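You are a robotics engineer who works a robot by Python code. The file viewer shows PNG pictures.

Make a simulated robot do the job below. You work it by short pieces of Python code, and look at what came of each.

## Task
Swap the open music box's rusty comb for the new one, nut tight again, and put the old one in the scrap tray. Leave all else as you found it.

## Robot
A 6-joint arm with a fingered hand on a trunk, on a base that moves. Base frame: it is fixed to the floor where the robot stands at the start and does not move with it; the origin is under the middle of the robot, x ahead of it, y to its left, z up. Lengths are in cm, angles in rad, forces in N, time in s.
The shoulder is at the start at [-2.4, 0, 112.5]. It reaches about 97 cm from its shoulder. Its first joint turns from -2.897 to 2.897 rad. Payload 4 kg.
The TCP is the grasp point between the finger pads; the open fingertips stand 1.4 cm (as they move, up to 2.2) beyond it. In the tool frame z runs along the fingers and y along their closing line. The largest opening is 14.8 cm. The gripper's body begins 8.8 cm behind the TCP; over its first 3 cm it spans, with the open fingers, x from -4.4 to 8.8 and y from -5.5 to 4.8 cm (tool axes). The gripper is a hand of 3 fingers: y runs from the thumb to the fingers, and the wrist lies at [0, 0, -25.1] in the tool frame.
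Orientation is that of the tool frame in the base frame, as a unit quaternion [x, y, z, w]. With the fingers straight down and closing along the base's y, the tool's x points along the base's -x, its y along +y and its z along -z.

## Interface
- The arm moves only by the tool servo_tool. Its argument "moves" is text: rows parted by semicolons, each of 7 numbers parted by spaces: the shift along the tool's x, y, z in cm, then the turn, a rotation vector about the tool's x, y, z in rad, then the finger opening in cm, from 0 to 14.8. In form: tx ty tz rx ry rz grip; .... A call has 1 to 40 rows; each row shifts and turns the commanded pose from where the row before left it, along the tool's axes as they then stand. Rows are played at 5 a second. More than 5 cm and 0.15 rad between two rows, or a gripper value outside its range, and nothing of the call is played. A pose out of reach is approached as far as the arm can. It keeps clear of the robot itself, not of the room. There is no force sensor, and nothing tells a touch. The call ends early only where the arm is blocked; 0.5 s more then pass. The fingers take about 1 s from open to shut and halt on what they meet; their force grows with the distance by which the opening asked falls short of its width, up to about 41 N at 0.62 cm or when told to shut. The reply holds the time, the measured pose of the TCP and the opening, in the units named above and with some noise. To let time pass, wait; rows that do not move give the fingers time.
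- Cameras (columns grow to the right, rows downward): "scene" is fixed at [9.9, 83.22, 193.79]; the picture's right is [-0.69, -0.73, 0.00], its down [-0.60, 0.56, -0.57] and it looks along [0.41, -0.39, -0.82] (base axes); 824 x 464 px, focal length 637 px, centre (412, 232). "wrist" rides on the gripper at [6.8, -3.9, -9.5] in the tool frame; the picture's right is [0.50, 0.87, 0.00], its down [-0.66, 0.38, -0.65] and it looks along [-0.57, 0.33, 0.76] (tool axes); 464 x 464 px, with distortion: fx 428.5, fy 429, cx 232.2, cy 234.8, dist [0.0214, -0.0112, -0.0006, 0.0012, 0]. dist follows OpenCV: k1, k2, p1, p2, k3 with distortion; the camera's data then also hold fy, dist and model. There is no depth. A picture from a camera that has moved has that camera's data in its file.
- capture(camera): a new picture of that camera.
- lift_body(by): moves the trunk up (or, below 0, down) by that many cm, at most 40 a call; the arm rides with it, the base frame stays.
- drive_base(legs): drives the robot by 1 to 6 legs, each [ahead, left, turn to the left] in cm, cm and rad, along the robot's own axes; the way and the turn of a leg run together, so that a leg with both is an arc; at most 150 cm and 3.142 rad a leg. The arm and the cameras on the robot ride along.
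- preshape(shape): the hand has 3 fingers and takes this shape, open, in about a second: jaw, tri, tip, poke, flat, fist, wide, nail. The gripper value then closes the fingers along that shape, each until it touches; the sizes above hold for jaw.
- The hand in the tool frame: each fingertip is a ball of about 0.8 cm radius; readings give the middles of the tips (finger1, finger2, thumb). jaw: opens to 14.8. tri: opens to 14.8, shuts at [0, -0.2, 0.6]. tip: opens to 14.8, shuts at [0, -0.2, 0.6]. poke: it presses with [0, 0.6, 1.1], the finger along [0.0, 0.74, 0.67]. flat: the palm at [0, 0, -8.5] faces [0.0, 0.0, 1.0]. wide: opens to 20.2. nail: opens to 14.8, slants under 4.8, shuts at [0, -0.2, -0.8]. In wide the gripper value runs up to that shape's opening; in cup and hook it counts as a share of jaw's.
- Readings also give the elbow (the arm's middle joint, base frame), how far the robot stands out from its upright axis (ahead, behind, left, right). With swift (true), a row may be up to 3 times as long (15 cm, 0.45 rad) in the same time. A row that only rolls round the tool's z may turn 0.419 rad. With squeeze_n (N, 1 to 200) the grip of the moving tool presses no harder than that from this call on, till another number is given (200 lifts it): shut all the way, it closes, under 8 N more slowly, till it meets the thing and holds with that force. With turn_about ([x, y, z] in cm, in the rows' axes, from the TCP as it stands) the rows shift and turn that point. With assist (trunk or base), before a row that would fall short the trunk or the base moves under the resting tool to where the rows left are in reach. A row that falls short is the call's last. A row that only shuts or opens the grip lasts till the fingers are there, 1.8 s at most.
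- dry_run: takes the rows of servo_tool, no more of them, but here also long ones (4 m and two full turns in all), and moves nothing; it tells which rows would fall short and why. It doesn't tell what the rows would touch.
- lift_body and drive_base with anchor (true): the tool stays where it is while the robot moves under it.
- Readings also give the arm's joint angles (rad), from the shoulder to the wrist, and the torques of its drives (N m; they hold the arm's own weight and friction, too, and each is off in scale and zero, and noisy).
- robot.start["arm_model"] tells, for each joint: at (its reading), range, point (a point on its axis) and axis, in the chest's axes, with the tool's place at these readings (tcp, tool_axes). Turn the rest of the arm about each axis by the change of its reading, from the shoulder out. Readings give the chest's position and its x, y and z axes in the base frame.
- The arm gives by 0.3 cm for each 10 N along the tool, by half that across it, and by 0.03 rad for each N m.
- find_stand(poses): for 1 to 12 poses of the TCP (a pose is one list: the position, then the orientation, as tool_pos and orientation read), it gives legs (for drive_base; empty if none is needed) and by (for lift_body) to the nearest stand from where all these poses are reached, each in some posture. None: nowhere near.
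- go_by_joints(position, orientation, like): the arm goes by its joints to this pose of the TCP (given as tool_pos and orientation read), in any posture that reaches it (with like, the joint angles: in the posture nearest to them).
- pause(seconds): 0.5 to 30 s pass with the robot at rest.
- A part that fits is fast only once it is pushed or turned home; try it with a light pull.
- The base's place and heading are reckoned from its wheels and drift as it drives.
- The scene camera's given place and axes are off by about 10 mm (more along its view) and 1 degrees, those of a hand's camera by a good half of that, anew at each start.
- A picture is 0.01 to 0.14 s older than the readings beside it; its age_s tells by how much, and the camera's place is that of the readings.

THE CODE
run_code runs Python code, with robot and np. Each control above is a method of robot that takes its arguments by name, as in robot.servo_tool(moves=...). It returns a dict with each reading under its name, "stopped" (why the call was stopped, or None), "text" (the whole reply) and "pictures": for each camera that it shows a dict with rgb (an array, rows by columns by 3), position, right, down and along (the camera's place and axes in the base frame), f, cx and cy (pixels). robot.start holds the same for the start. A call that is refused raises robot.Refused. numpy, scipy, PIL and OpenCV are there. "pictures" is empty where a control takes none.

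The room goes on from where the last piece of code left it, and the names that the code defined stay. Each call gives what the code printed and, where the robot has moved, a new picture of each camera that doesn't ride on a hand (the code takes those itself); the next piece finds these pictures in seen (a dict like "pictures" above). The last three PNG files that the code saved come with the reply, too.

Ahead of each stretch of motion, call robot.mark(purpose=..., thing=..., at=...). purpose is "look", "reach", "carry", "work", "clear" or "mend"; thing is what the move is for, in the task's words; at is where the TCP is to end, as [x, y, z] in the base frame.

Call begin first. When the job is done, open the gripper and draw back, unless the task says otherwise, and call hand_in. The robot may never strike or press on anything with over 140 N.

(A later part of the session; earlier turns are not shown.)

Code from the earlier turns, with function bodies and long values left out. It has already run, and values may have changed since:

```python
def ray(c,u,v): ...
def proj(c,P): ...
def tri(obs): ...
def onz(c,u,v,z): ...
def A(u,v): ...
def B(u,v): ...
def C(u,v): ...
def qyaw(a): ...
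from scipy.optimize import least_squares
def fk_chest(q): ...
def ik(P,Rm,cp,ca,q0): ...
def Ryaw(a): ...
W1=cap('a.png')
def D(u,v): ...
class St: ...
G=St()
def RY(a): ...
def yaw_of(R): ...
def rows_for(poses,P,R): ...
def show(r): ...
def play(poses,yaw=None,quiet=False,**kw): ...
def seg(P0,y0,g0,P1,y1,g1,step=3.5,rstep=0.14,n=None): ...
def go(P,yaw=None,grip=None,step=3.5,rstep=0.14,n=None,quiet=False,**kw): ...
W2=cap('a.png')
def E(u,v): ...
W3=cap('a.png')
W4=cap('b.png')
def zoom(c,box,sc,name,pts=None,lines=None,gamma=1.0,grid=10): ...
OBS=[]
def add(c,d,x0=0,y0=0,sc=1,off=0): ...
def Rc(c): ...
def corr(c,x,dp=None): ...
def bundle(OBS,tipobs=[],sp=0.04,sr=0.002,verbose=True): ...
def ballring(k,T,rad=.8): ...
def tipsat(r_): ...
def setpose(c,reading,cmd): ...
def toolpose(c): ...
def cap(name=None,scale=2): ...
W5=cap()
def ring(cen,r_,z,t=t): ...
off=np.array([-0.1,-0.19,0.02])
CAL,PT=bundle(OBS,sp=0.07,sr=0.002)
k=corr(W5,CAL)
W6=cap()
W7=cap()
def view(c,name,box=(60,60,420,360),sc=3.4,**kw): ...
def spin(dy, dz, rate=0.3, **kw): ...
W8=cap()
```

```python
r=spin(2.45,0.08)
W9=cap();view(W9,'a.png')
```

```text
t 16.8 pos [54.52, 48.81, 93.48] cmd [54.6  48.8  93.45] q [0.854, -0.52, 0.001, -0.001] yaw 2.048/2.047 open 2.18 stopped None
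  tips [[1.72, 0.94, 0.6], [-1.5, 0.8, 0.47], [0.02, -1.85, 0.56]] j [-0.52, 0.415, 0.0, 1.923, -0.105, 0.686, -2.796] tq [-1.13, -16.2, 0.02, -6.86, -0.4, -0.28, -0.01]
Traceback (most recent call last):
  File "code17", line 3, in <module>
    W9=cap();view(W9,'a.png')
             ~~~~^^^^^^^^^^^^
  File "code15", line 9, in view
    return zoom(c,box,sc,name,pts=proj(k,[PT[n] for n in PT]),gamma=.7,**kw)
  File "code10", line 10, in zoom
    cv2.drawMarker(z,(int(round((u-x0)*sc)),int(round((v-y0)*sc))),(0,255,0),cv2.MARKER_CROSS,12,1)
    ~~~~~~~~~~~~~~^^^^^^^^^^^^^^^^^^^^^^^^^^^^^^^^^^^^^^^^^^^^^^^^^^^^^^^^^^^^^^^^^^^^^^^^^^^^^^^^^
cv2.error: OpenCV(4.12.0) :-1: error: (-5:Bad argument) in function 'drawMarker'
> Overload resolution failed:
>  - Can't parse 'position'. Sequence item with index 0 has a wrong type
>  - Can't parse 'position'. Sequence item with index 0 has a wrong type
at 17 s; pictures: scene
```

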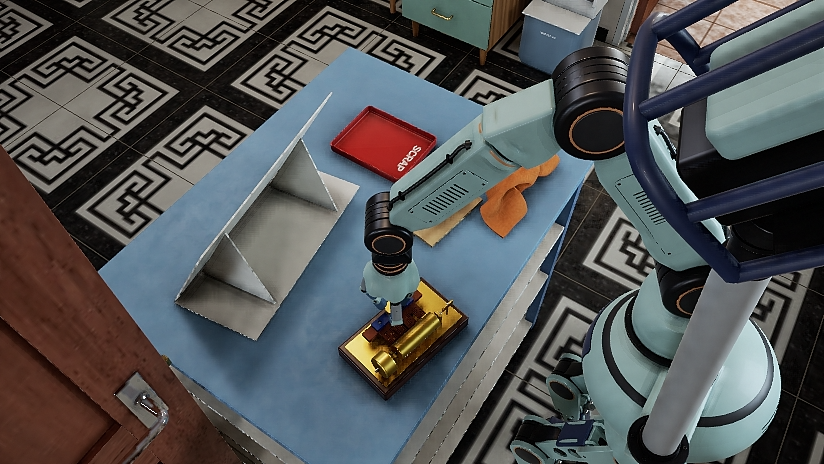

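```python
def view(c,name,box=(60,60,420,360),sc=3.4,pts=None,**kw):
    k=corr(c,CAL)
    pp=proj(k,[PT[n] for n in PT] if pts is None else pts);pp=pp[np.abs(pp).max(1)<2000]
    return zoom(c,box,sc,name,pts=pp,gamma=.7,**kw)
view(W9,'a.png')
```

```text
at 17 s; pictures: a.png
```

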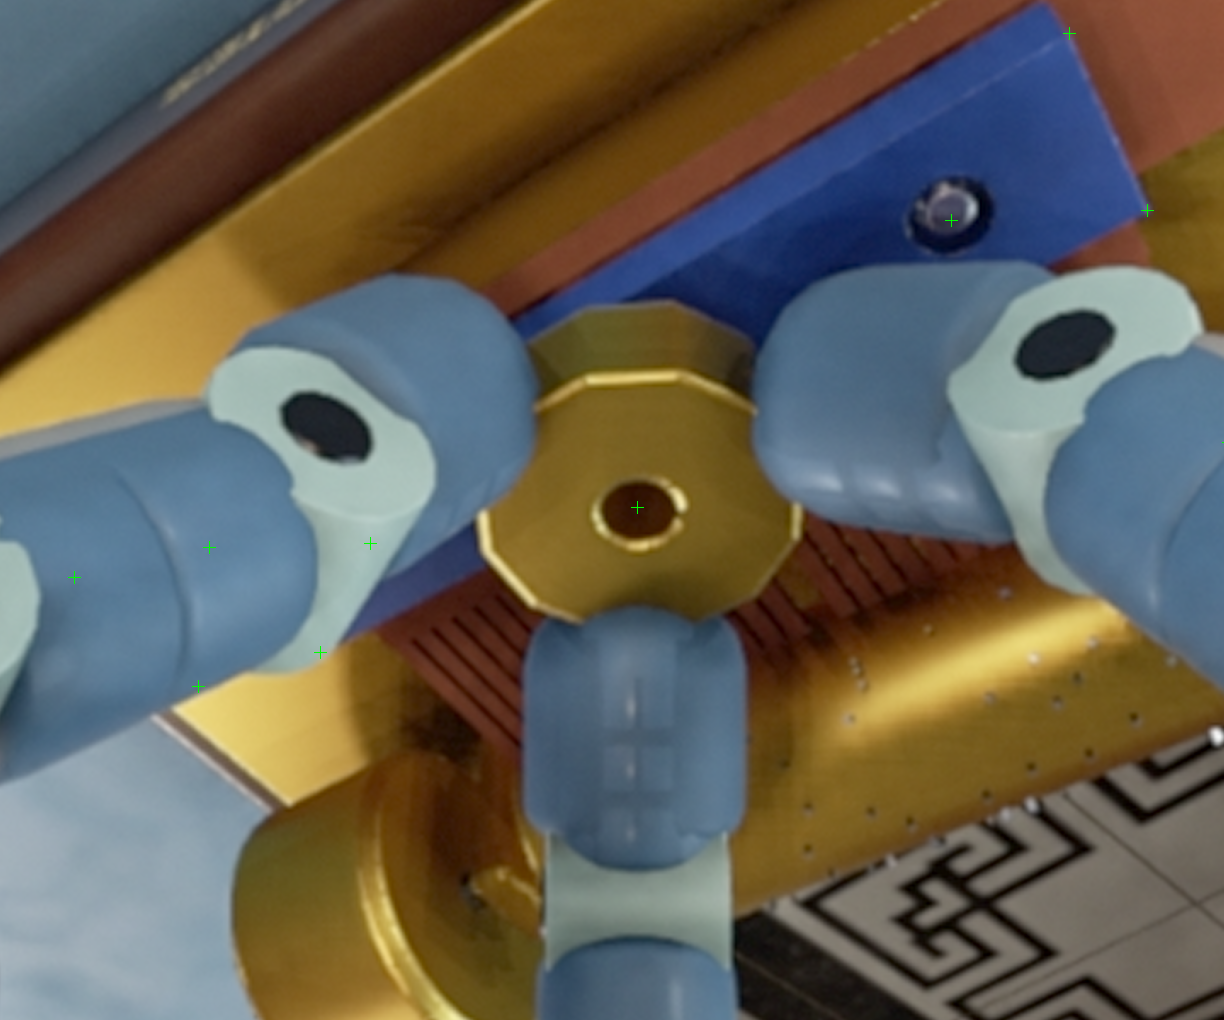

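```python
r=go(G.P+[0,0,0.2],n=1)
W10=cap();view(W10,'a.png')
```

```text
t 17.5 pos [54.51, 48.82, 93.52] cmd [54.6  48.8  93.65] q [0.854, -0.52, 0.001, -0.001] yaw 2.048/2.047 open 2.16 stopped None
  tips [[1.67, 0.92, 0.48], [-1.52, 0.79, 0.54], [0.02, -1.85, 0.56]] j [-0.52, 0.414, 0.0, 1.925, -0.106, 0.688, -2.796] tq [-0.81, -18.75, 0.17, -7.63, -0.23, -0.37, 0.07]
at 17 s; pictures: scene, a.png
```

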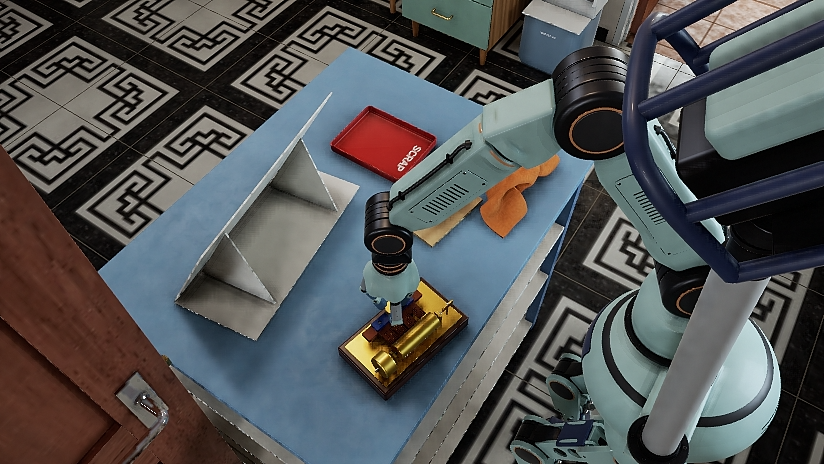

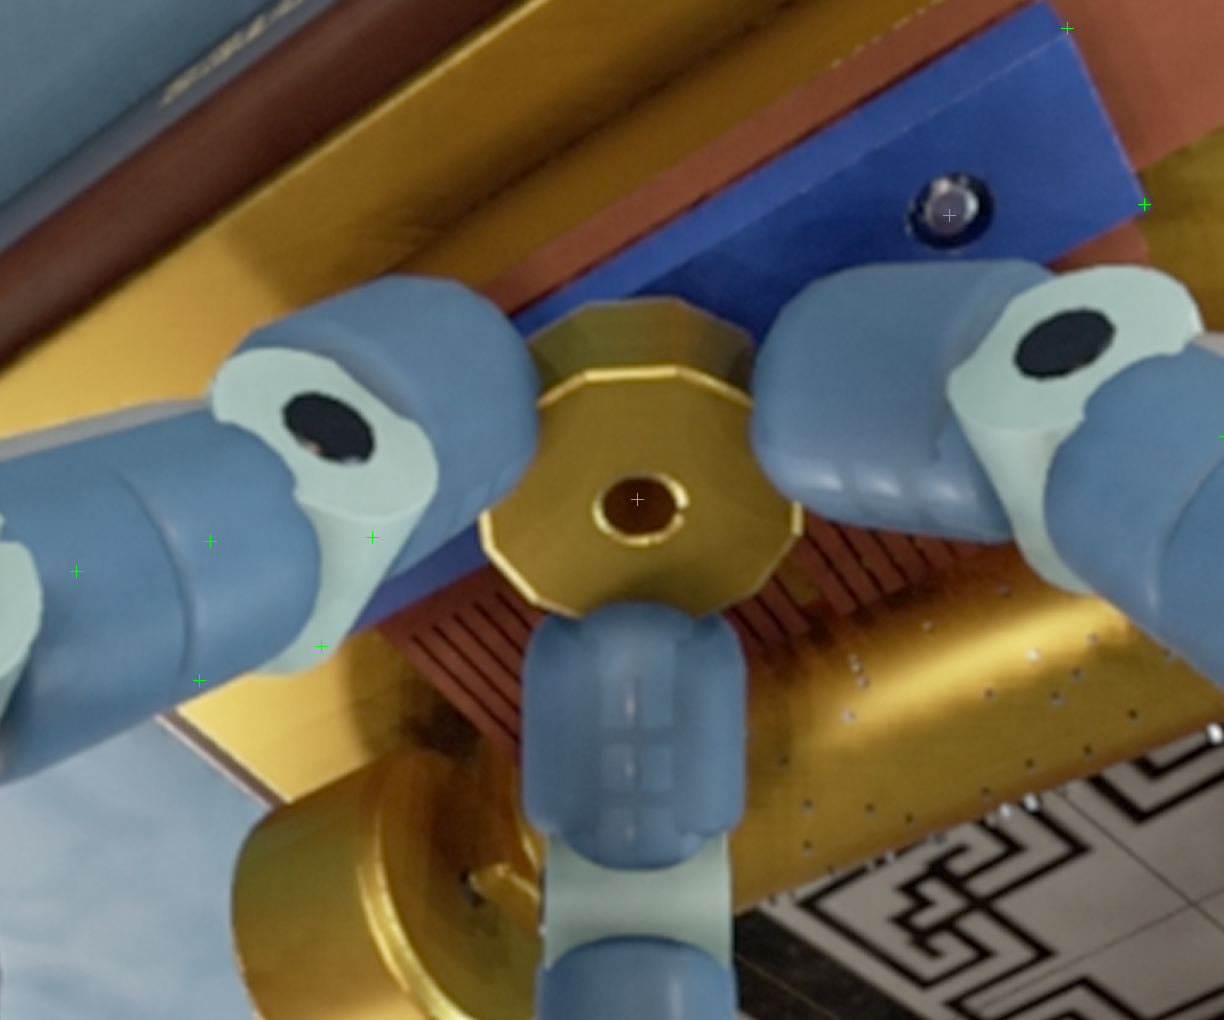

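```python
robot.mark(purpose='work',thing='nut',at=[54.6,48.8,93.6])
P1=np.array([54.6,48.8,93.45]);y=G.yaw
ps=[(P1,RY(y),4.0)]
r=play(ps+[(P1,RY(y),4.0)],y,quiet=True)
r=go(P1,yaw=y-5.236,n=14)
W11=cap();view(W11,'a.png')
r=go(P1,grip=0,n=1,squeeze_n=16)
r=spin(5.25,0.15,rate=0.33)
W12=cap();view(W12,'b.png')
```

```text
t 21.7 pos [54.52, 48.74, 93.64] cmd [54.6  48.8  93.45] q [1.0, -0.026, 0.0, -0.002] yaw 3.090/-3.189 open 4.09 stopped None
  tips [[2.55, 1.41, 0.61], [-2.43, 1.4, 0.56], [0.0, -2.86, 0.67]] j [-0.517, 0.414, 0.0, 1.925, -0.101, 0.686, 2.438] tq [-0.64, -16.82, 0.15, -5.86, -0.11, -0.03, 0.0]
t 22.9 pos [54.52, 48.78, 93.61] cmd [54.6  48.8  93.45] q [1.0, -0.023, 0.001, -0.002] yaw 3.096/-3.189 open 2.18 stopped None
  tips [[1.73, 1.02, 0.56], [-1.44, 0.81, 0.61], [0.0, -1.97, 0.59]] j [-0.517, 0.414, 0.0, 1.925, -0.101, 0.684, 2.435] tq [0.14, -16.86, -0.01, -5.58, -0.32, 0.23, 0.02]
t 26.6 pos [54.65, 48.81, 93.7] cmd [54.6 48.8 93.6] q [0.86, -0.511, 0.003, 0.0] yaw 2.069/2.061 open 2.27 stopped None
  tips [[1.69, 0.84, 0.55], [-1.48, 1.02, 0.6], [0.03, -1.8, 0.57]] j [-0.52, 0.415, 0.0, 1.918, -0.11, 0.695, -2.815] tq [-0.59, -17.34, 0.25, -5.81, -0.45, 0.74, 0.0]
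at 27 s; pictures: scene, a.png, b.png
```

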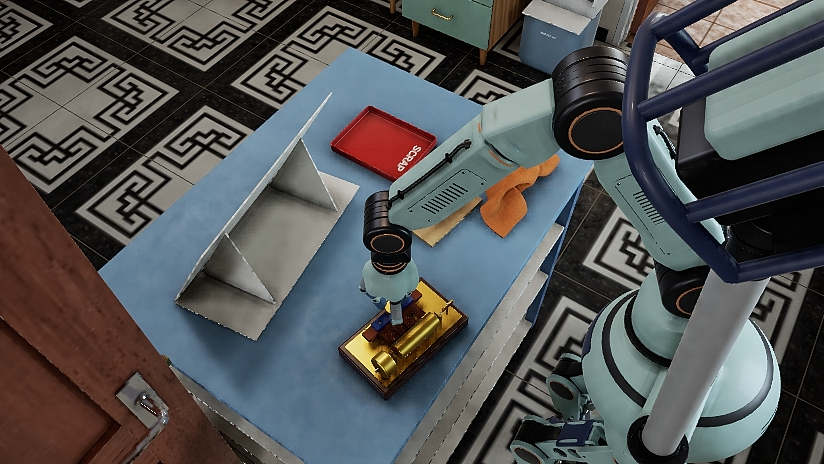

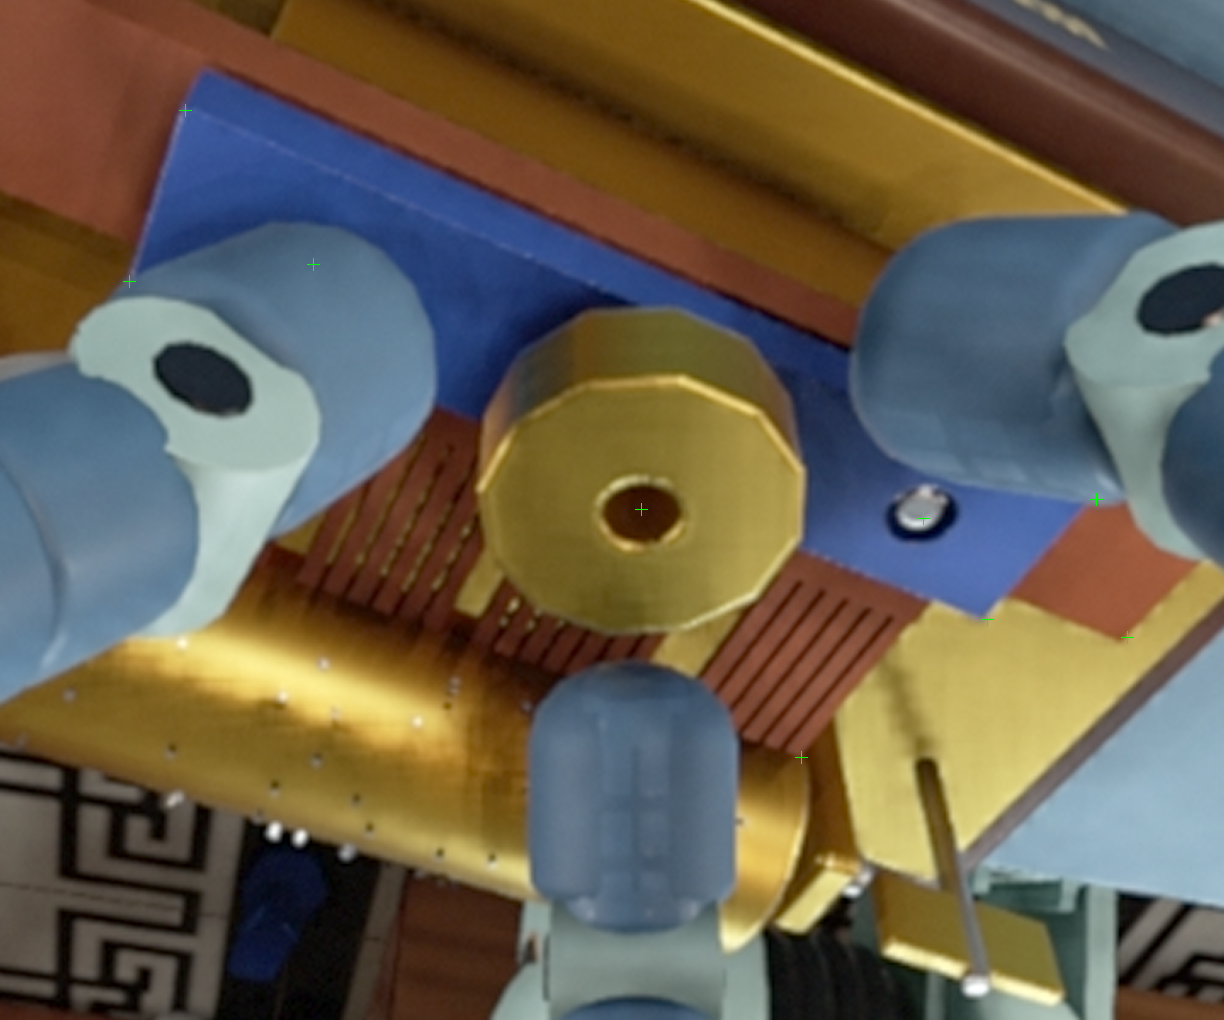

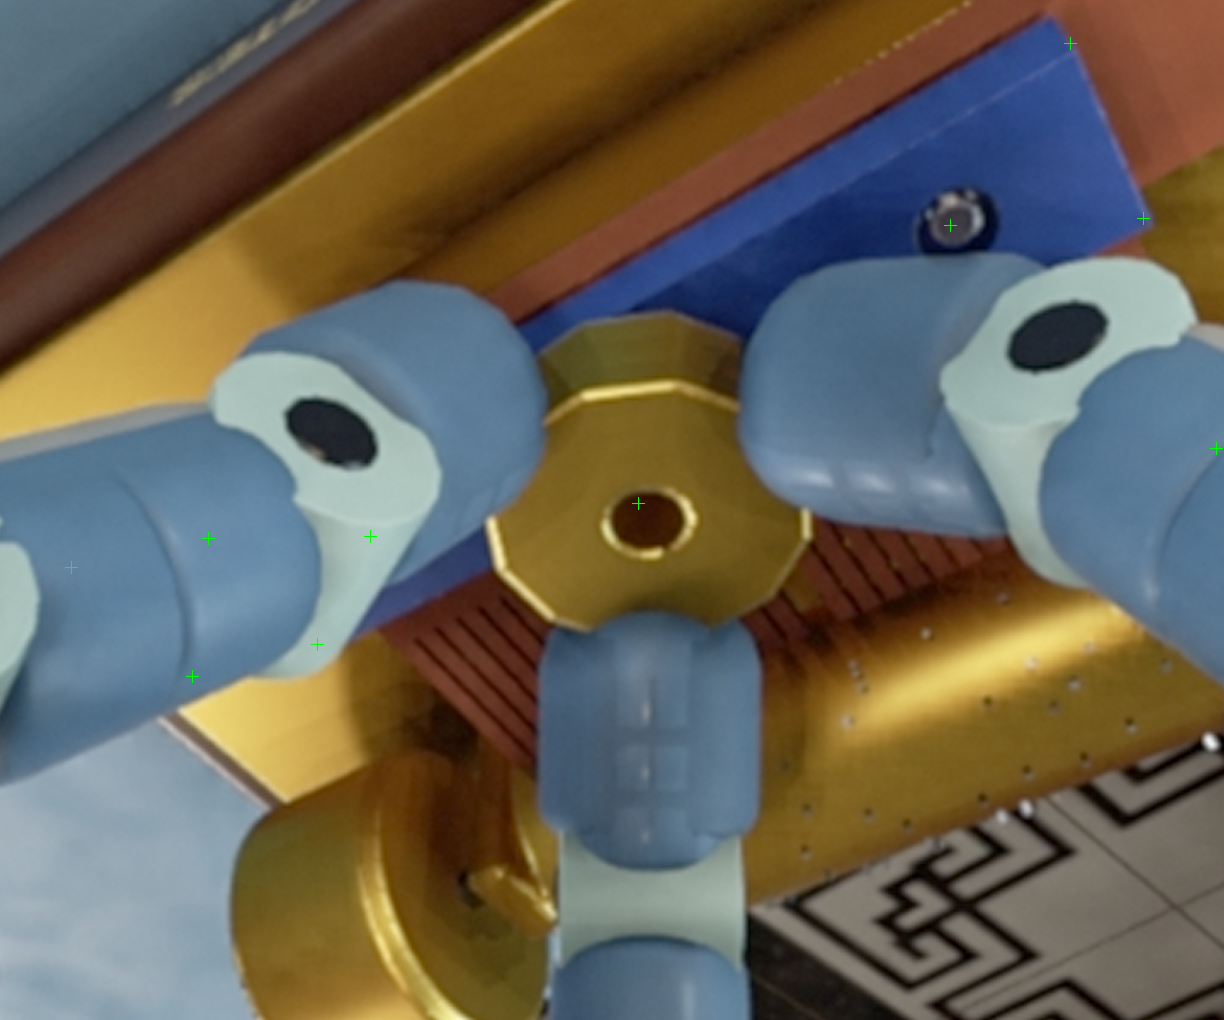

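```python
r=go(G.P+[0,0,0.2],n=1)
W13=cap();view(W13,'a.png')
```

```text
t 27.0 pos [54.64, 48.8, 93.75] cmd [54.6 48.8 93.8] q [0.859, -0.512, 0.003, 0.001] yaw 2.067/2.061 open 2.25 stopped None
  tips [[1.69, 0.84, 0.55], [-1.48, 1.02, 0.6], [0.03, -1.8, 0.57]] j [-0.52, 0.414, 0.0, 1.92, -0.11, 0.696, -2.812] tq [-0.43, -19.48, 0.26, -6.05, -0.32, 0.92, 0.03]
at 27 s; pictures: scene, a.png
```

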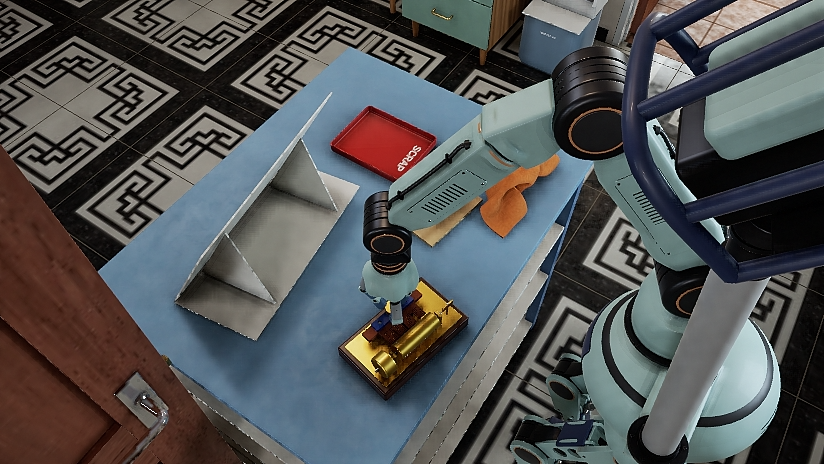

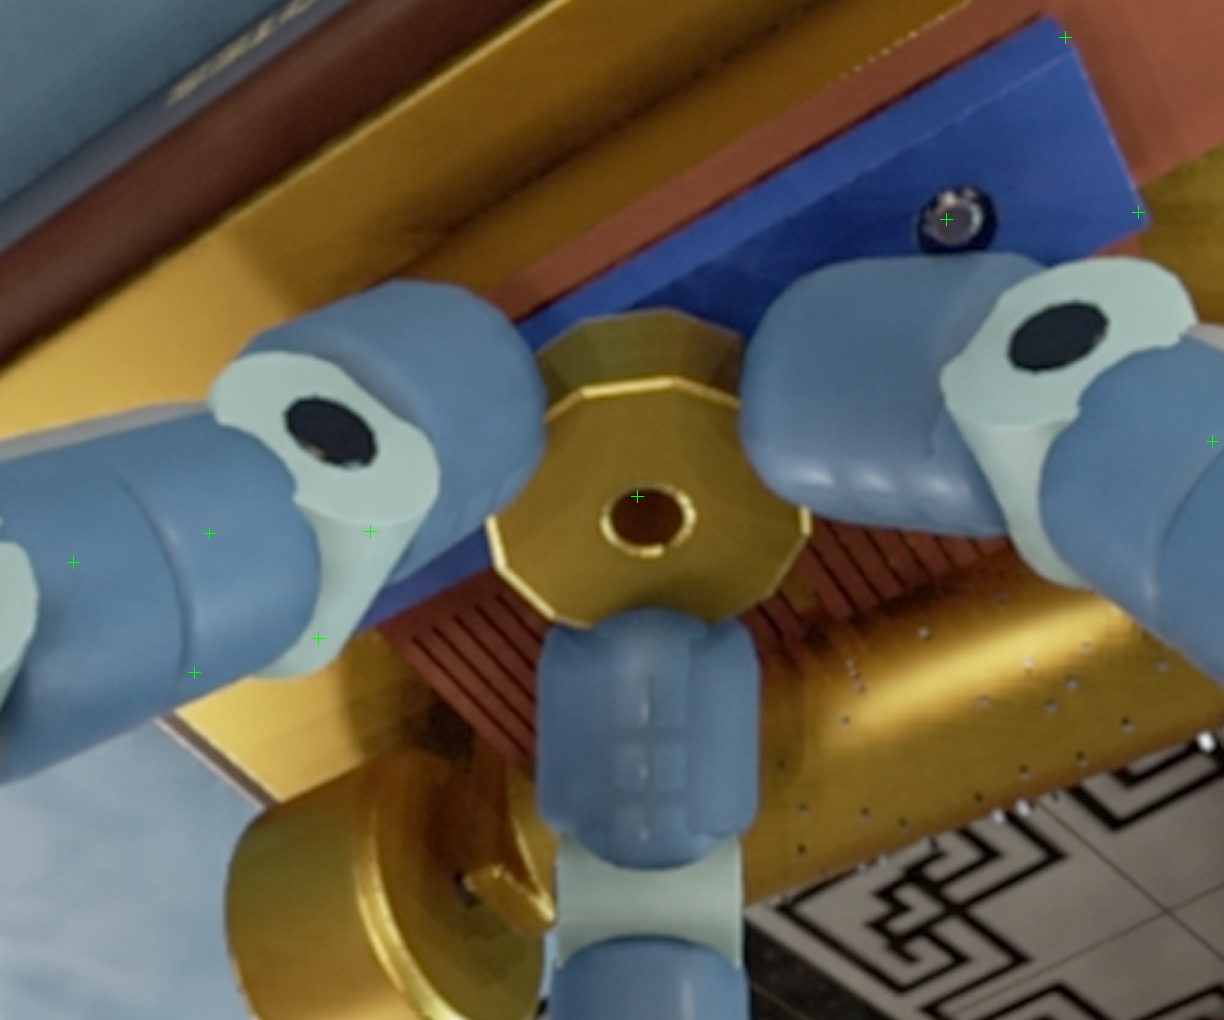

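```python
def stroke_off(z0,dz):
    P1=np.array([54.62,48.8,z0]);y=G.yaw
    ps=[(P1,RY(y),4.0),(P1,RY(y),4.0)]+seg(P1,y,4.0,P1,y-5.236,4.0,n=14)
    play(ps,y-5.236)
    a=cap()
    y=G.yaw
    ps=[(P1,RY(y),0)]+seg(P1,y,0,P1+[0,0,dz],y+5.236,0,n=16)
    play(ps,y+5.236,squeeze_n=16)
    return a,cap()
W14,W15=stroke_off(93.55,0.35)
view(W14,'a.png');view(W15,'b.png')
```

```text
t 30.6 pos [54.64, 48.81, 93.74] cmd [54.62 48.8  93.55] q [1.0, -0.016, 0.002, 0.001] yaw 3.110/-3.175 open 4.13 stopped None
  tips [[2.48, 1.34, 0.63], [-2.51, 1.35, 0.67], [0.0, -2.76, 0.61]] j [-0.52, 0.415, 0.0, 1.92, -0.112, 0.693, 2.433] tq [-1.01, -16.21, 0.02, -6.1, -0.28, 0.05, 0.04]
t 35.1 pos [54.6, 48.92, 93.8] cmd [54.62 48.8  93.9 ] q [0.858, -0.513, 0.0, 0.001] yaw 2.064/2.061 open 2.35 stopped None
  tips [[1.62, 0.95, 0.66], [-1.64, 0.81, 0.56], [0.0, -1.84, 0.49]] j [-0.518, 0.41, 0.0, 1.92, -0.106, 0.698, -2.813] tq [-0.69, -20.08, -0.08, -6.69, -0.36, 0.43, 0.05]
at 35 s; pictures: scene, a.png, b.png
```

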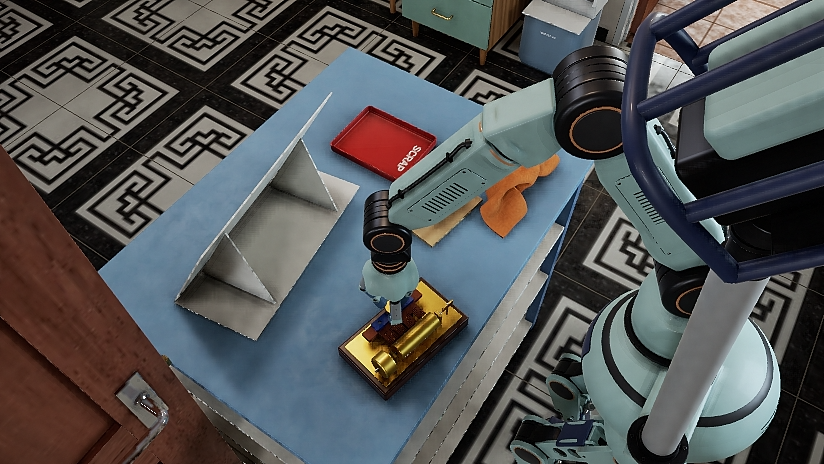

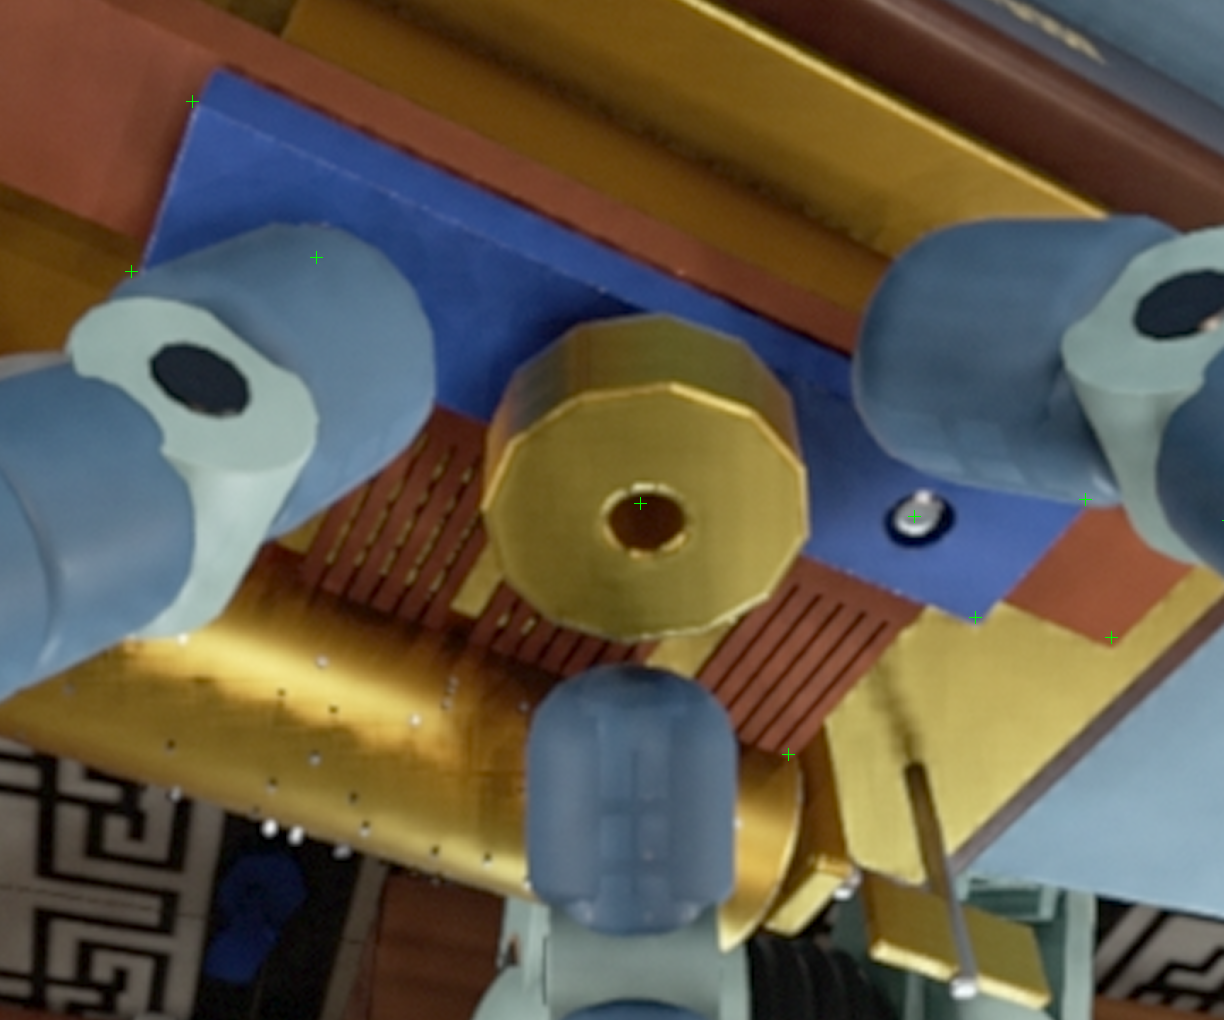

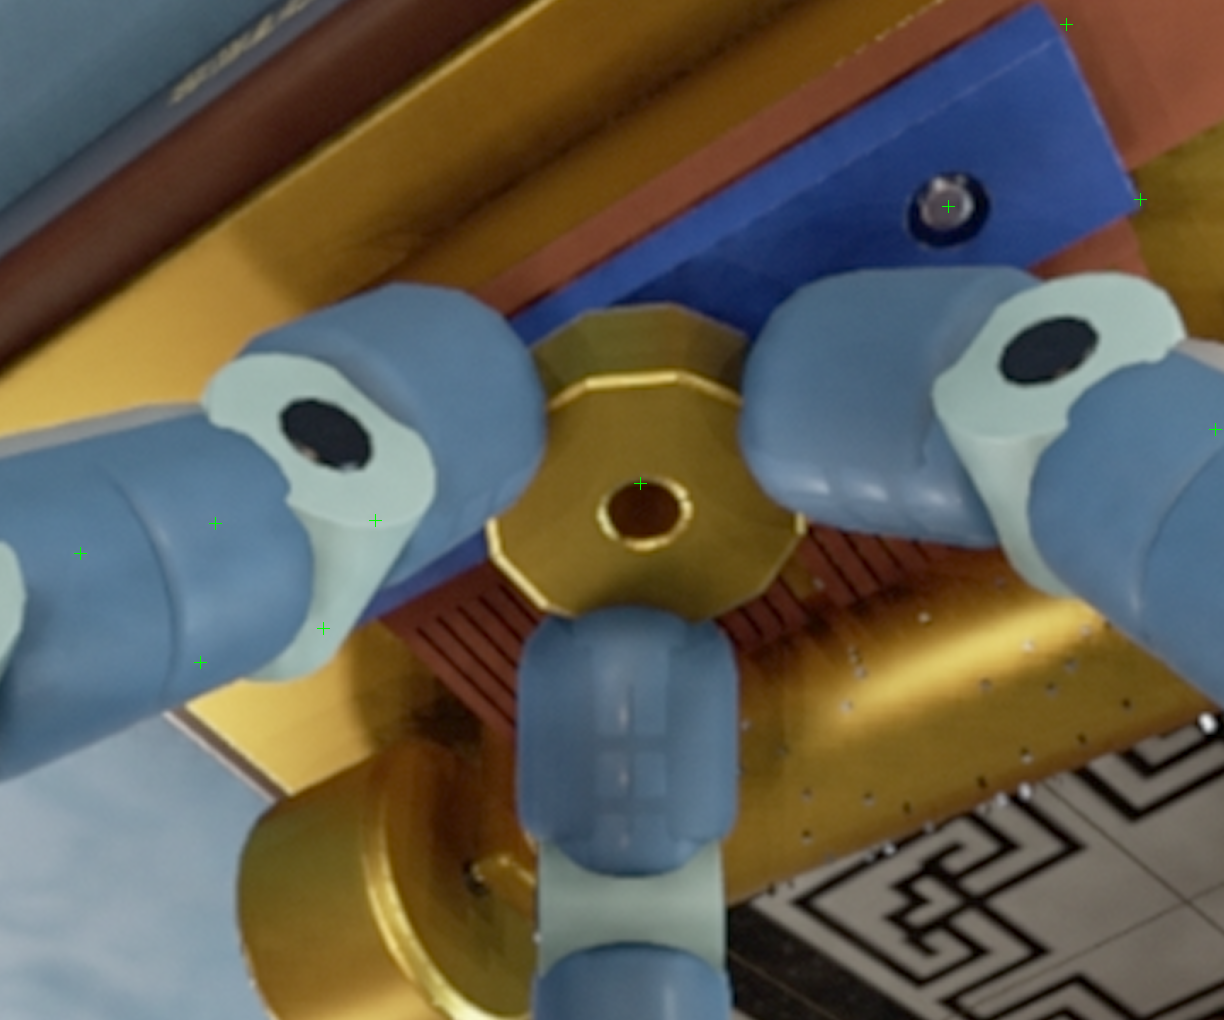

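```python
W16,W17=stroke_off(93.6,0.35)
view(W16,'a.png');view(W17,'b.png')
```

```text
t 38.6 pos [54.52, 48.72, 93.63] cmd [54.62 48.8  93.6 ] q [1.0, -0.018, 0.002, 0.001] yaw 3.106/-3.175 open 4.12 stopped None
  tips [[2.39, 1.4, 0.58], [-2.41, 1.38, 0.6], [0.06, -2.82, 0.46]] j [-0.52, 0.414, 0.0, 1.92, -0.108, 0.693, 2.429] tq [-0.9, -16.32, 0.07, -6.18, -0.27, 0.07, 0.0]
t 43.5 pos [54.59, 48.78, 93.74] cmd [54.62 48.8  93.95] q [0.859, -0.512, -0.001, -0.001] yaw 2.067/2.061 open 2.23 stopped None
  tips [[1.53, 1.05, 0.5], [-1.52, 0.89, 0.6], [-0.01, -1.81, 0.58]] j [-0.518, 0.412, 0.0, 1.92, -0.099, 0.696, -2.819] tq [-0.67, -19.47, -0.15, -8.41, -0.27, -0.1, 0.09]
at 44 s; pictures: scene, a.png, b.png
```

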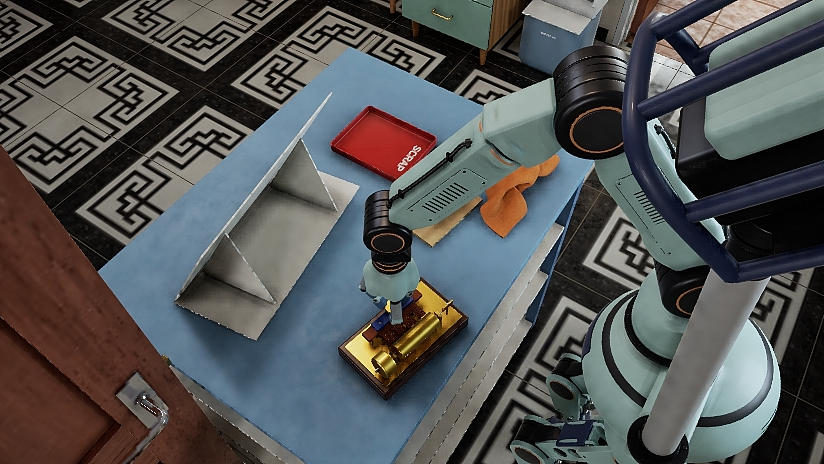

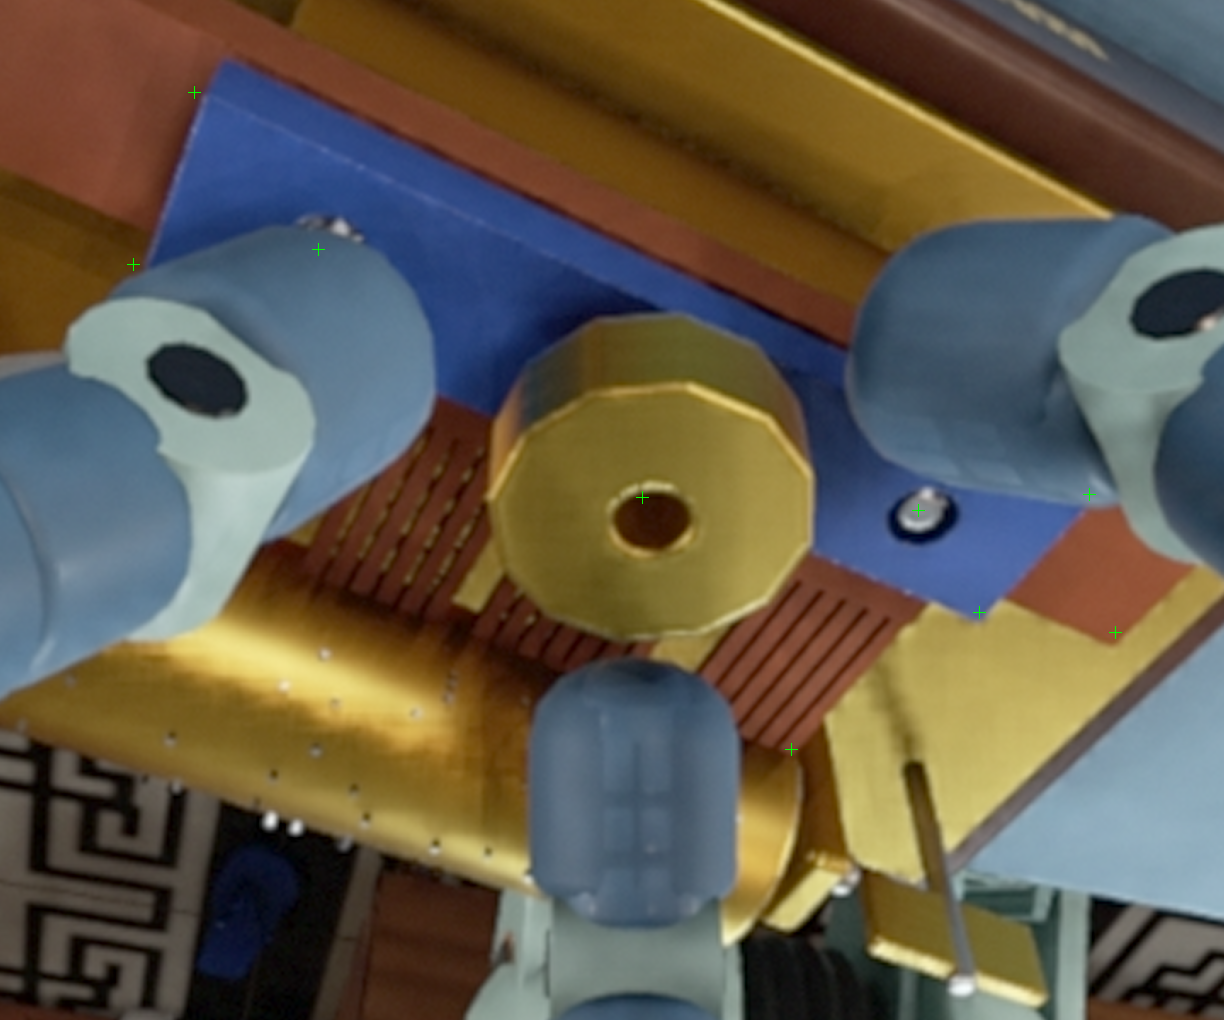

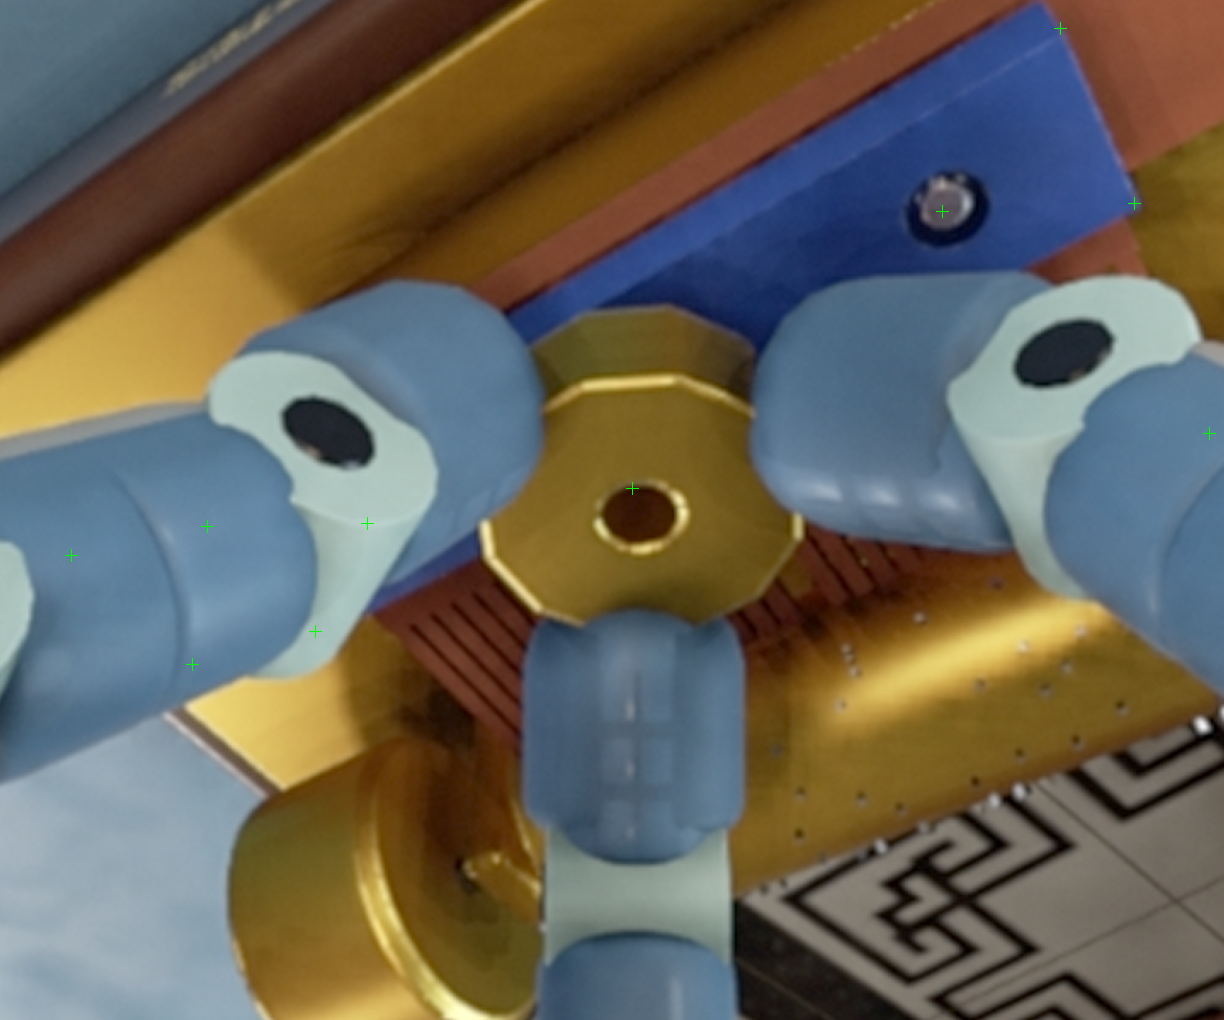

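```python
def fitpose(c,obs,pts=None,sp=0.15,sr=0.003):
    pts=PT if pts is None else pts
    def f(d):
        k=corr(c,CAL,d)
        return np.r_[np.ravel([(proj(k,pts[n])[0]-uv)/0.4 for n,uv in obs.items()]),d[:3]/sp,d[3:]/sr]
    r=least_squares(f,np.zeros(6));return corr(c,CAL,r.x),r.x,r.fun[:2*len(obs)]*.4
def Z(X,Y,x0=60,y0=60,sc=3.4): return np.array([x0+X/sc,y0+Y/sc])
data=[(W5,dict(bLB=(143,207),bRF=(1056,557)),(644,510),0),
(W7,dict(bLF=(189,108),hL=(390,161),hR=(845,597),bRF=(853,709),bRB=(990,631)),(648,518),.6),
(W9,dict(hR=(950,215),bRB=(1067,33),bRF=(1150,213)),(640,514),5.45),
(W11,dict(bLB=(184,110),hR=(921,514),bRF=(985,618)),(641,514),5.45),
(W12,dict(hR=(958,222),bRB=(1074,48),bRF=(1154,227)),(648,523),10.7),
(W14,dict(bLB=(199,106),hR=(919,520),bRF=(976,624)),(646,521),10.7),
(W15,dict(hR=(948,209),bRB=(1062,35),bRF=(1140,211)),(644,513),15.9),
(W16,dict(bLB=(205,96),hR=(923,516),bRF=(978,622)),(651,519),15.9),
(W17,dict(hR=(946,209),bRB=(1062,32),bRF=(1138,207)),(641,517),21.2)]
for c,o,n,a in data:
    k,d,res=fitpose(c,{q:Z(*v) for q,v in o.items()})
    oo,dd=ray(k,*Z(*n));t_=((PT['nut'][:2]-oo[:2])@dd[:2])/(dd[:2]@dd[:2]);Q=oo+t_*dd
    print(round(a/6.283,2),Q.round(2),k['P'].round(2),np.abs(res).max().round(1))
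```

```text
0.0 [54.62 48.8  93.19] [54.5  48.82 93.43] 0.2
0.1 [54.63 48.8  93.22] [54.53 48.79 93.4 ] 0.8
0.87 [54.61 48.78 93.33] [54.51 48.85 93.5 ] 1.3
0.87 [54.63 48.79 93.3 ] [54.57 48.78 93.55] 0.5
1.7 [54.62 48.79 93.46] [54.64 48.86 93.65] 1.9
1.7 [54.63 48.8  93.38] [54.62 48.86 93.64] 0.5
2.53 [54.62 48.79 93.57] [54.64 48.83 93.9 ] 1.5
2.53 [54.63 48.79 93.44] [54.56 48.87 93.66] 0.8
3.37 [54.61 48.79 93.63] [54.59 48.83 93.86] 0.9
at 44 s; pictures: none, as the robot has not moved
```

```python
W18,W19=stroke_off(93.68,0.35)
view(W18,'a.png');view(W19,'b.png')
```

```text
t 47.1 pos [54.69, 48.83, 93.71] cmd [54.62 48.8  93.68] q [1.0, -0.017, 0.002, -0.001] yaw 3.108/-3.175 open 4.11 stopped None
  tips [[2.47, 1.37, 0.5], [-2.38, 1.42, 0.64], [-0.05, -2.77, 0.61]] j [-0.518, 0.414, 0.0, 1.92, -0.106, 0.695, 2.426] tq [-1.05, -17.26, 0.2, -6.04, -0.27, 0.09, 0.03]
t 51.6 pos [54.66, 49.0, 93.81] cmd [54.62 48.8  94.03] q [0.86, -0.511, 0.001, 0.0] yaw 2.069/2.061 open 2.22 stopped None
  tips [[1.71, 0.87, 0.63], [-1.49, 1.0, 0.54], [0.03, -1.79, 0.59]] j [-0.52, 0.41, 0.0, 1.92, -0.105, 0.696, -2.817] tq [0.47, -20.49, 0.09, -6.93, -0.64, 0.57, 0.05]
at 52 s; pictures: scene, a.png, b.png
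```

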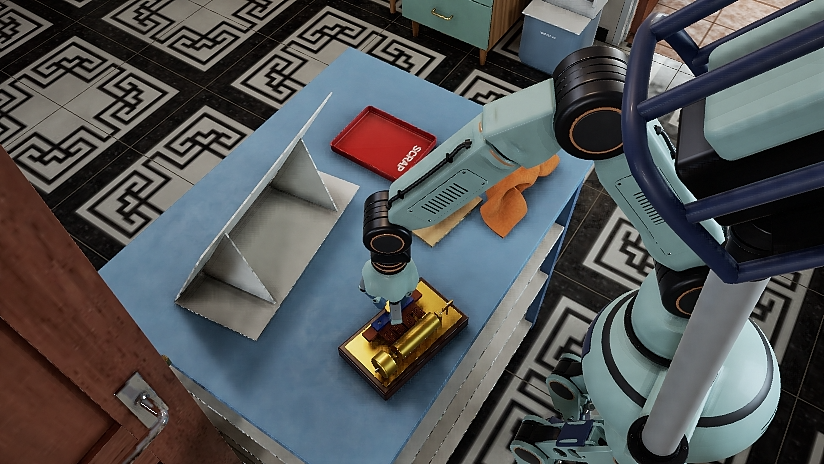

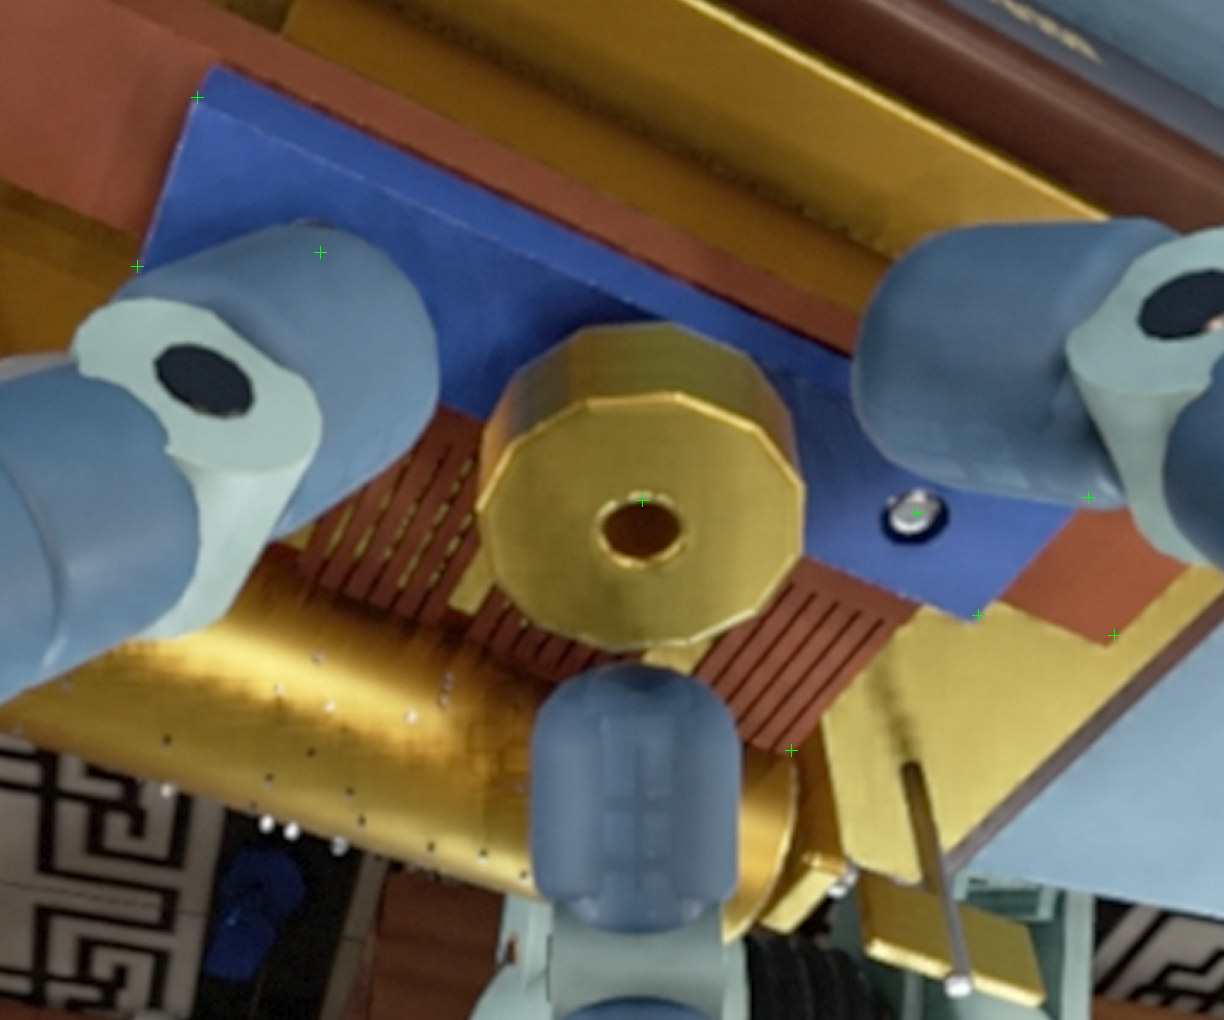

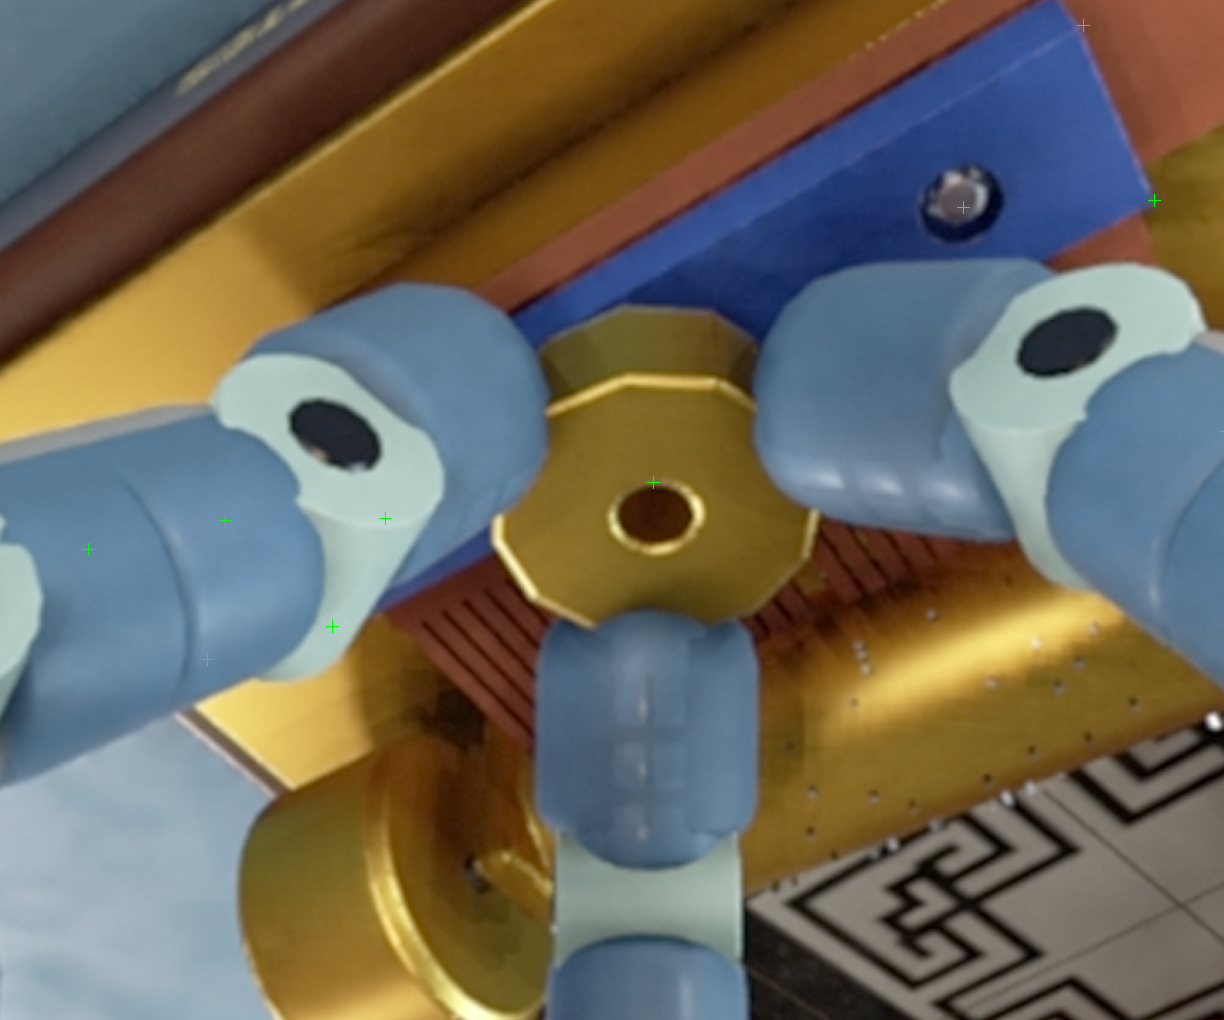

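```python
W20,W21=stroke_off(93.76,0.35)
view(W20,'a.png');view(W21,'b.png')
```

```text
t 55.2 pos [54.54, 48.89, 93.87] cmd [54.62 48.8  93.76] q [1.0, -0.017, 0.003, 0.001] yaw 3.108/-3.175 open 3.94 stopped None
  tips [[2.34, 1.38, 0.58], [-2.34, 1.39, 0.55], [0.0, -2.77, 0.64]] j [-0.52, 0.41, 0.0, 1.922, -0.112, 0.695, 2.431] tq [-0.51, -17.3, 0.12, -6.09, -0.11, -0.06, 0.02]
t 59.9 pos [54.59, 48.84, 94.15] cmd [54.62 48.8  94.11] q [0.859, -0.512, 0.002, -0.001] yaw 2.067/2.061 open 2.27 stopped None
  tips [[1.59, 0.96, 0.48], [-1.52, 0.9, 0.46], [0.07, -1.92, 0.6]] j [-0.52, 0.405, 0.0, 1.918, -0.105, 0.702, -2.815] tq [-0.99, -16.85, 0.19, -6.26, -0.12, 0.1, 0.01]
at 60 s; pictures: scene, a.png, b.png
```

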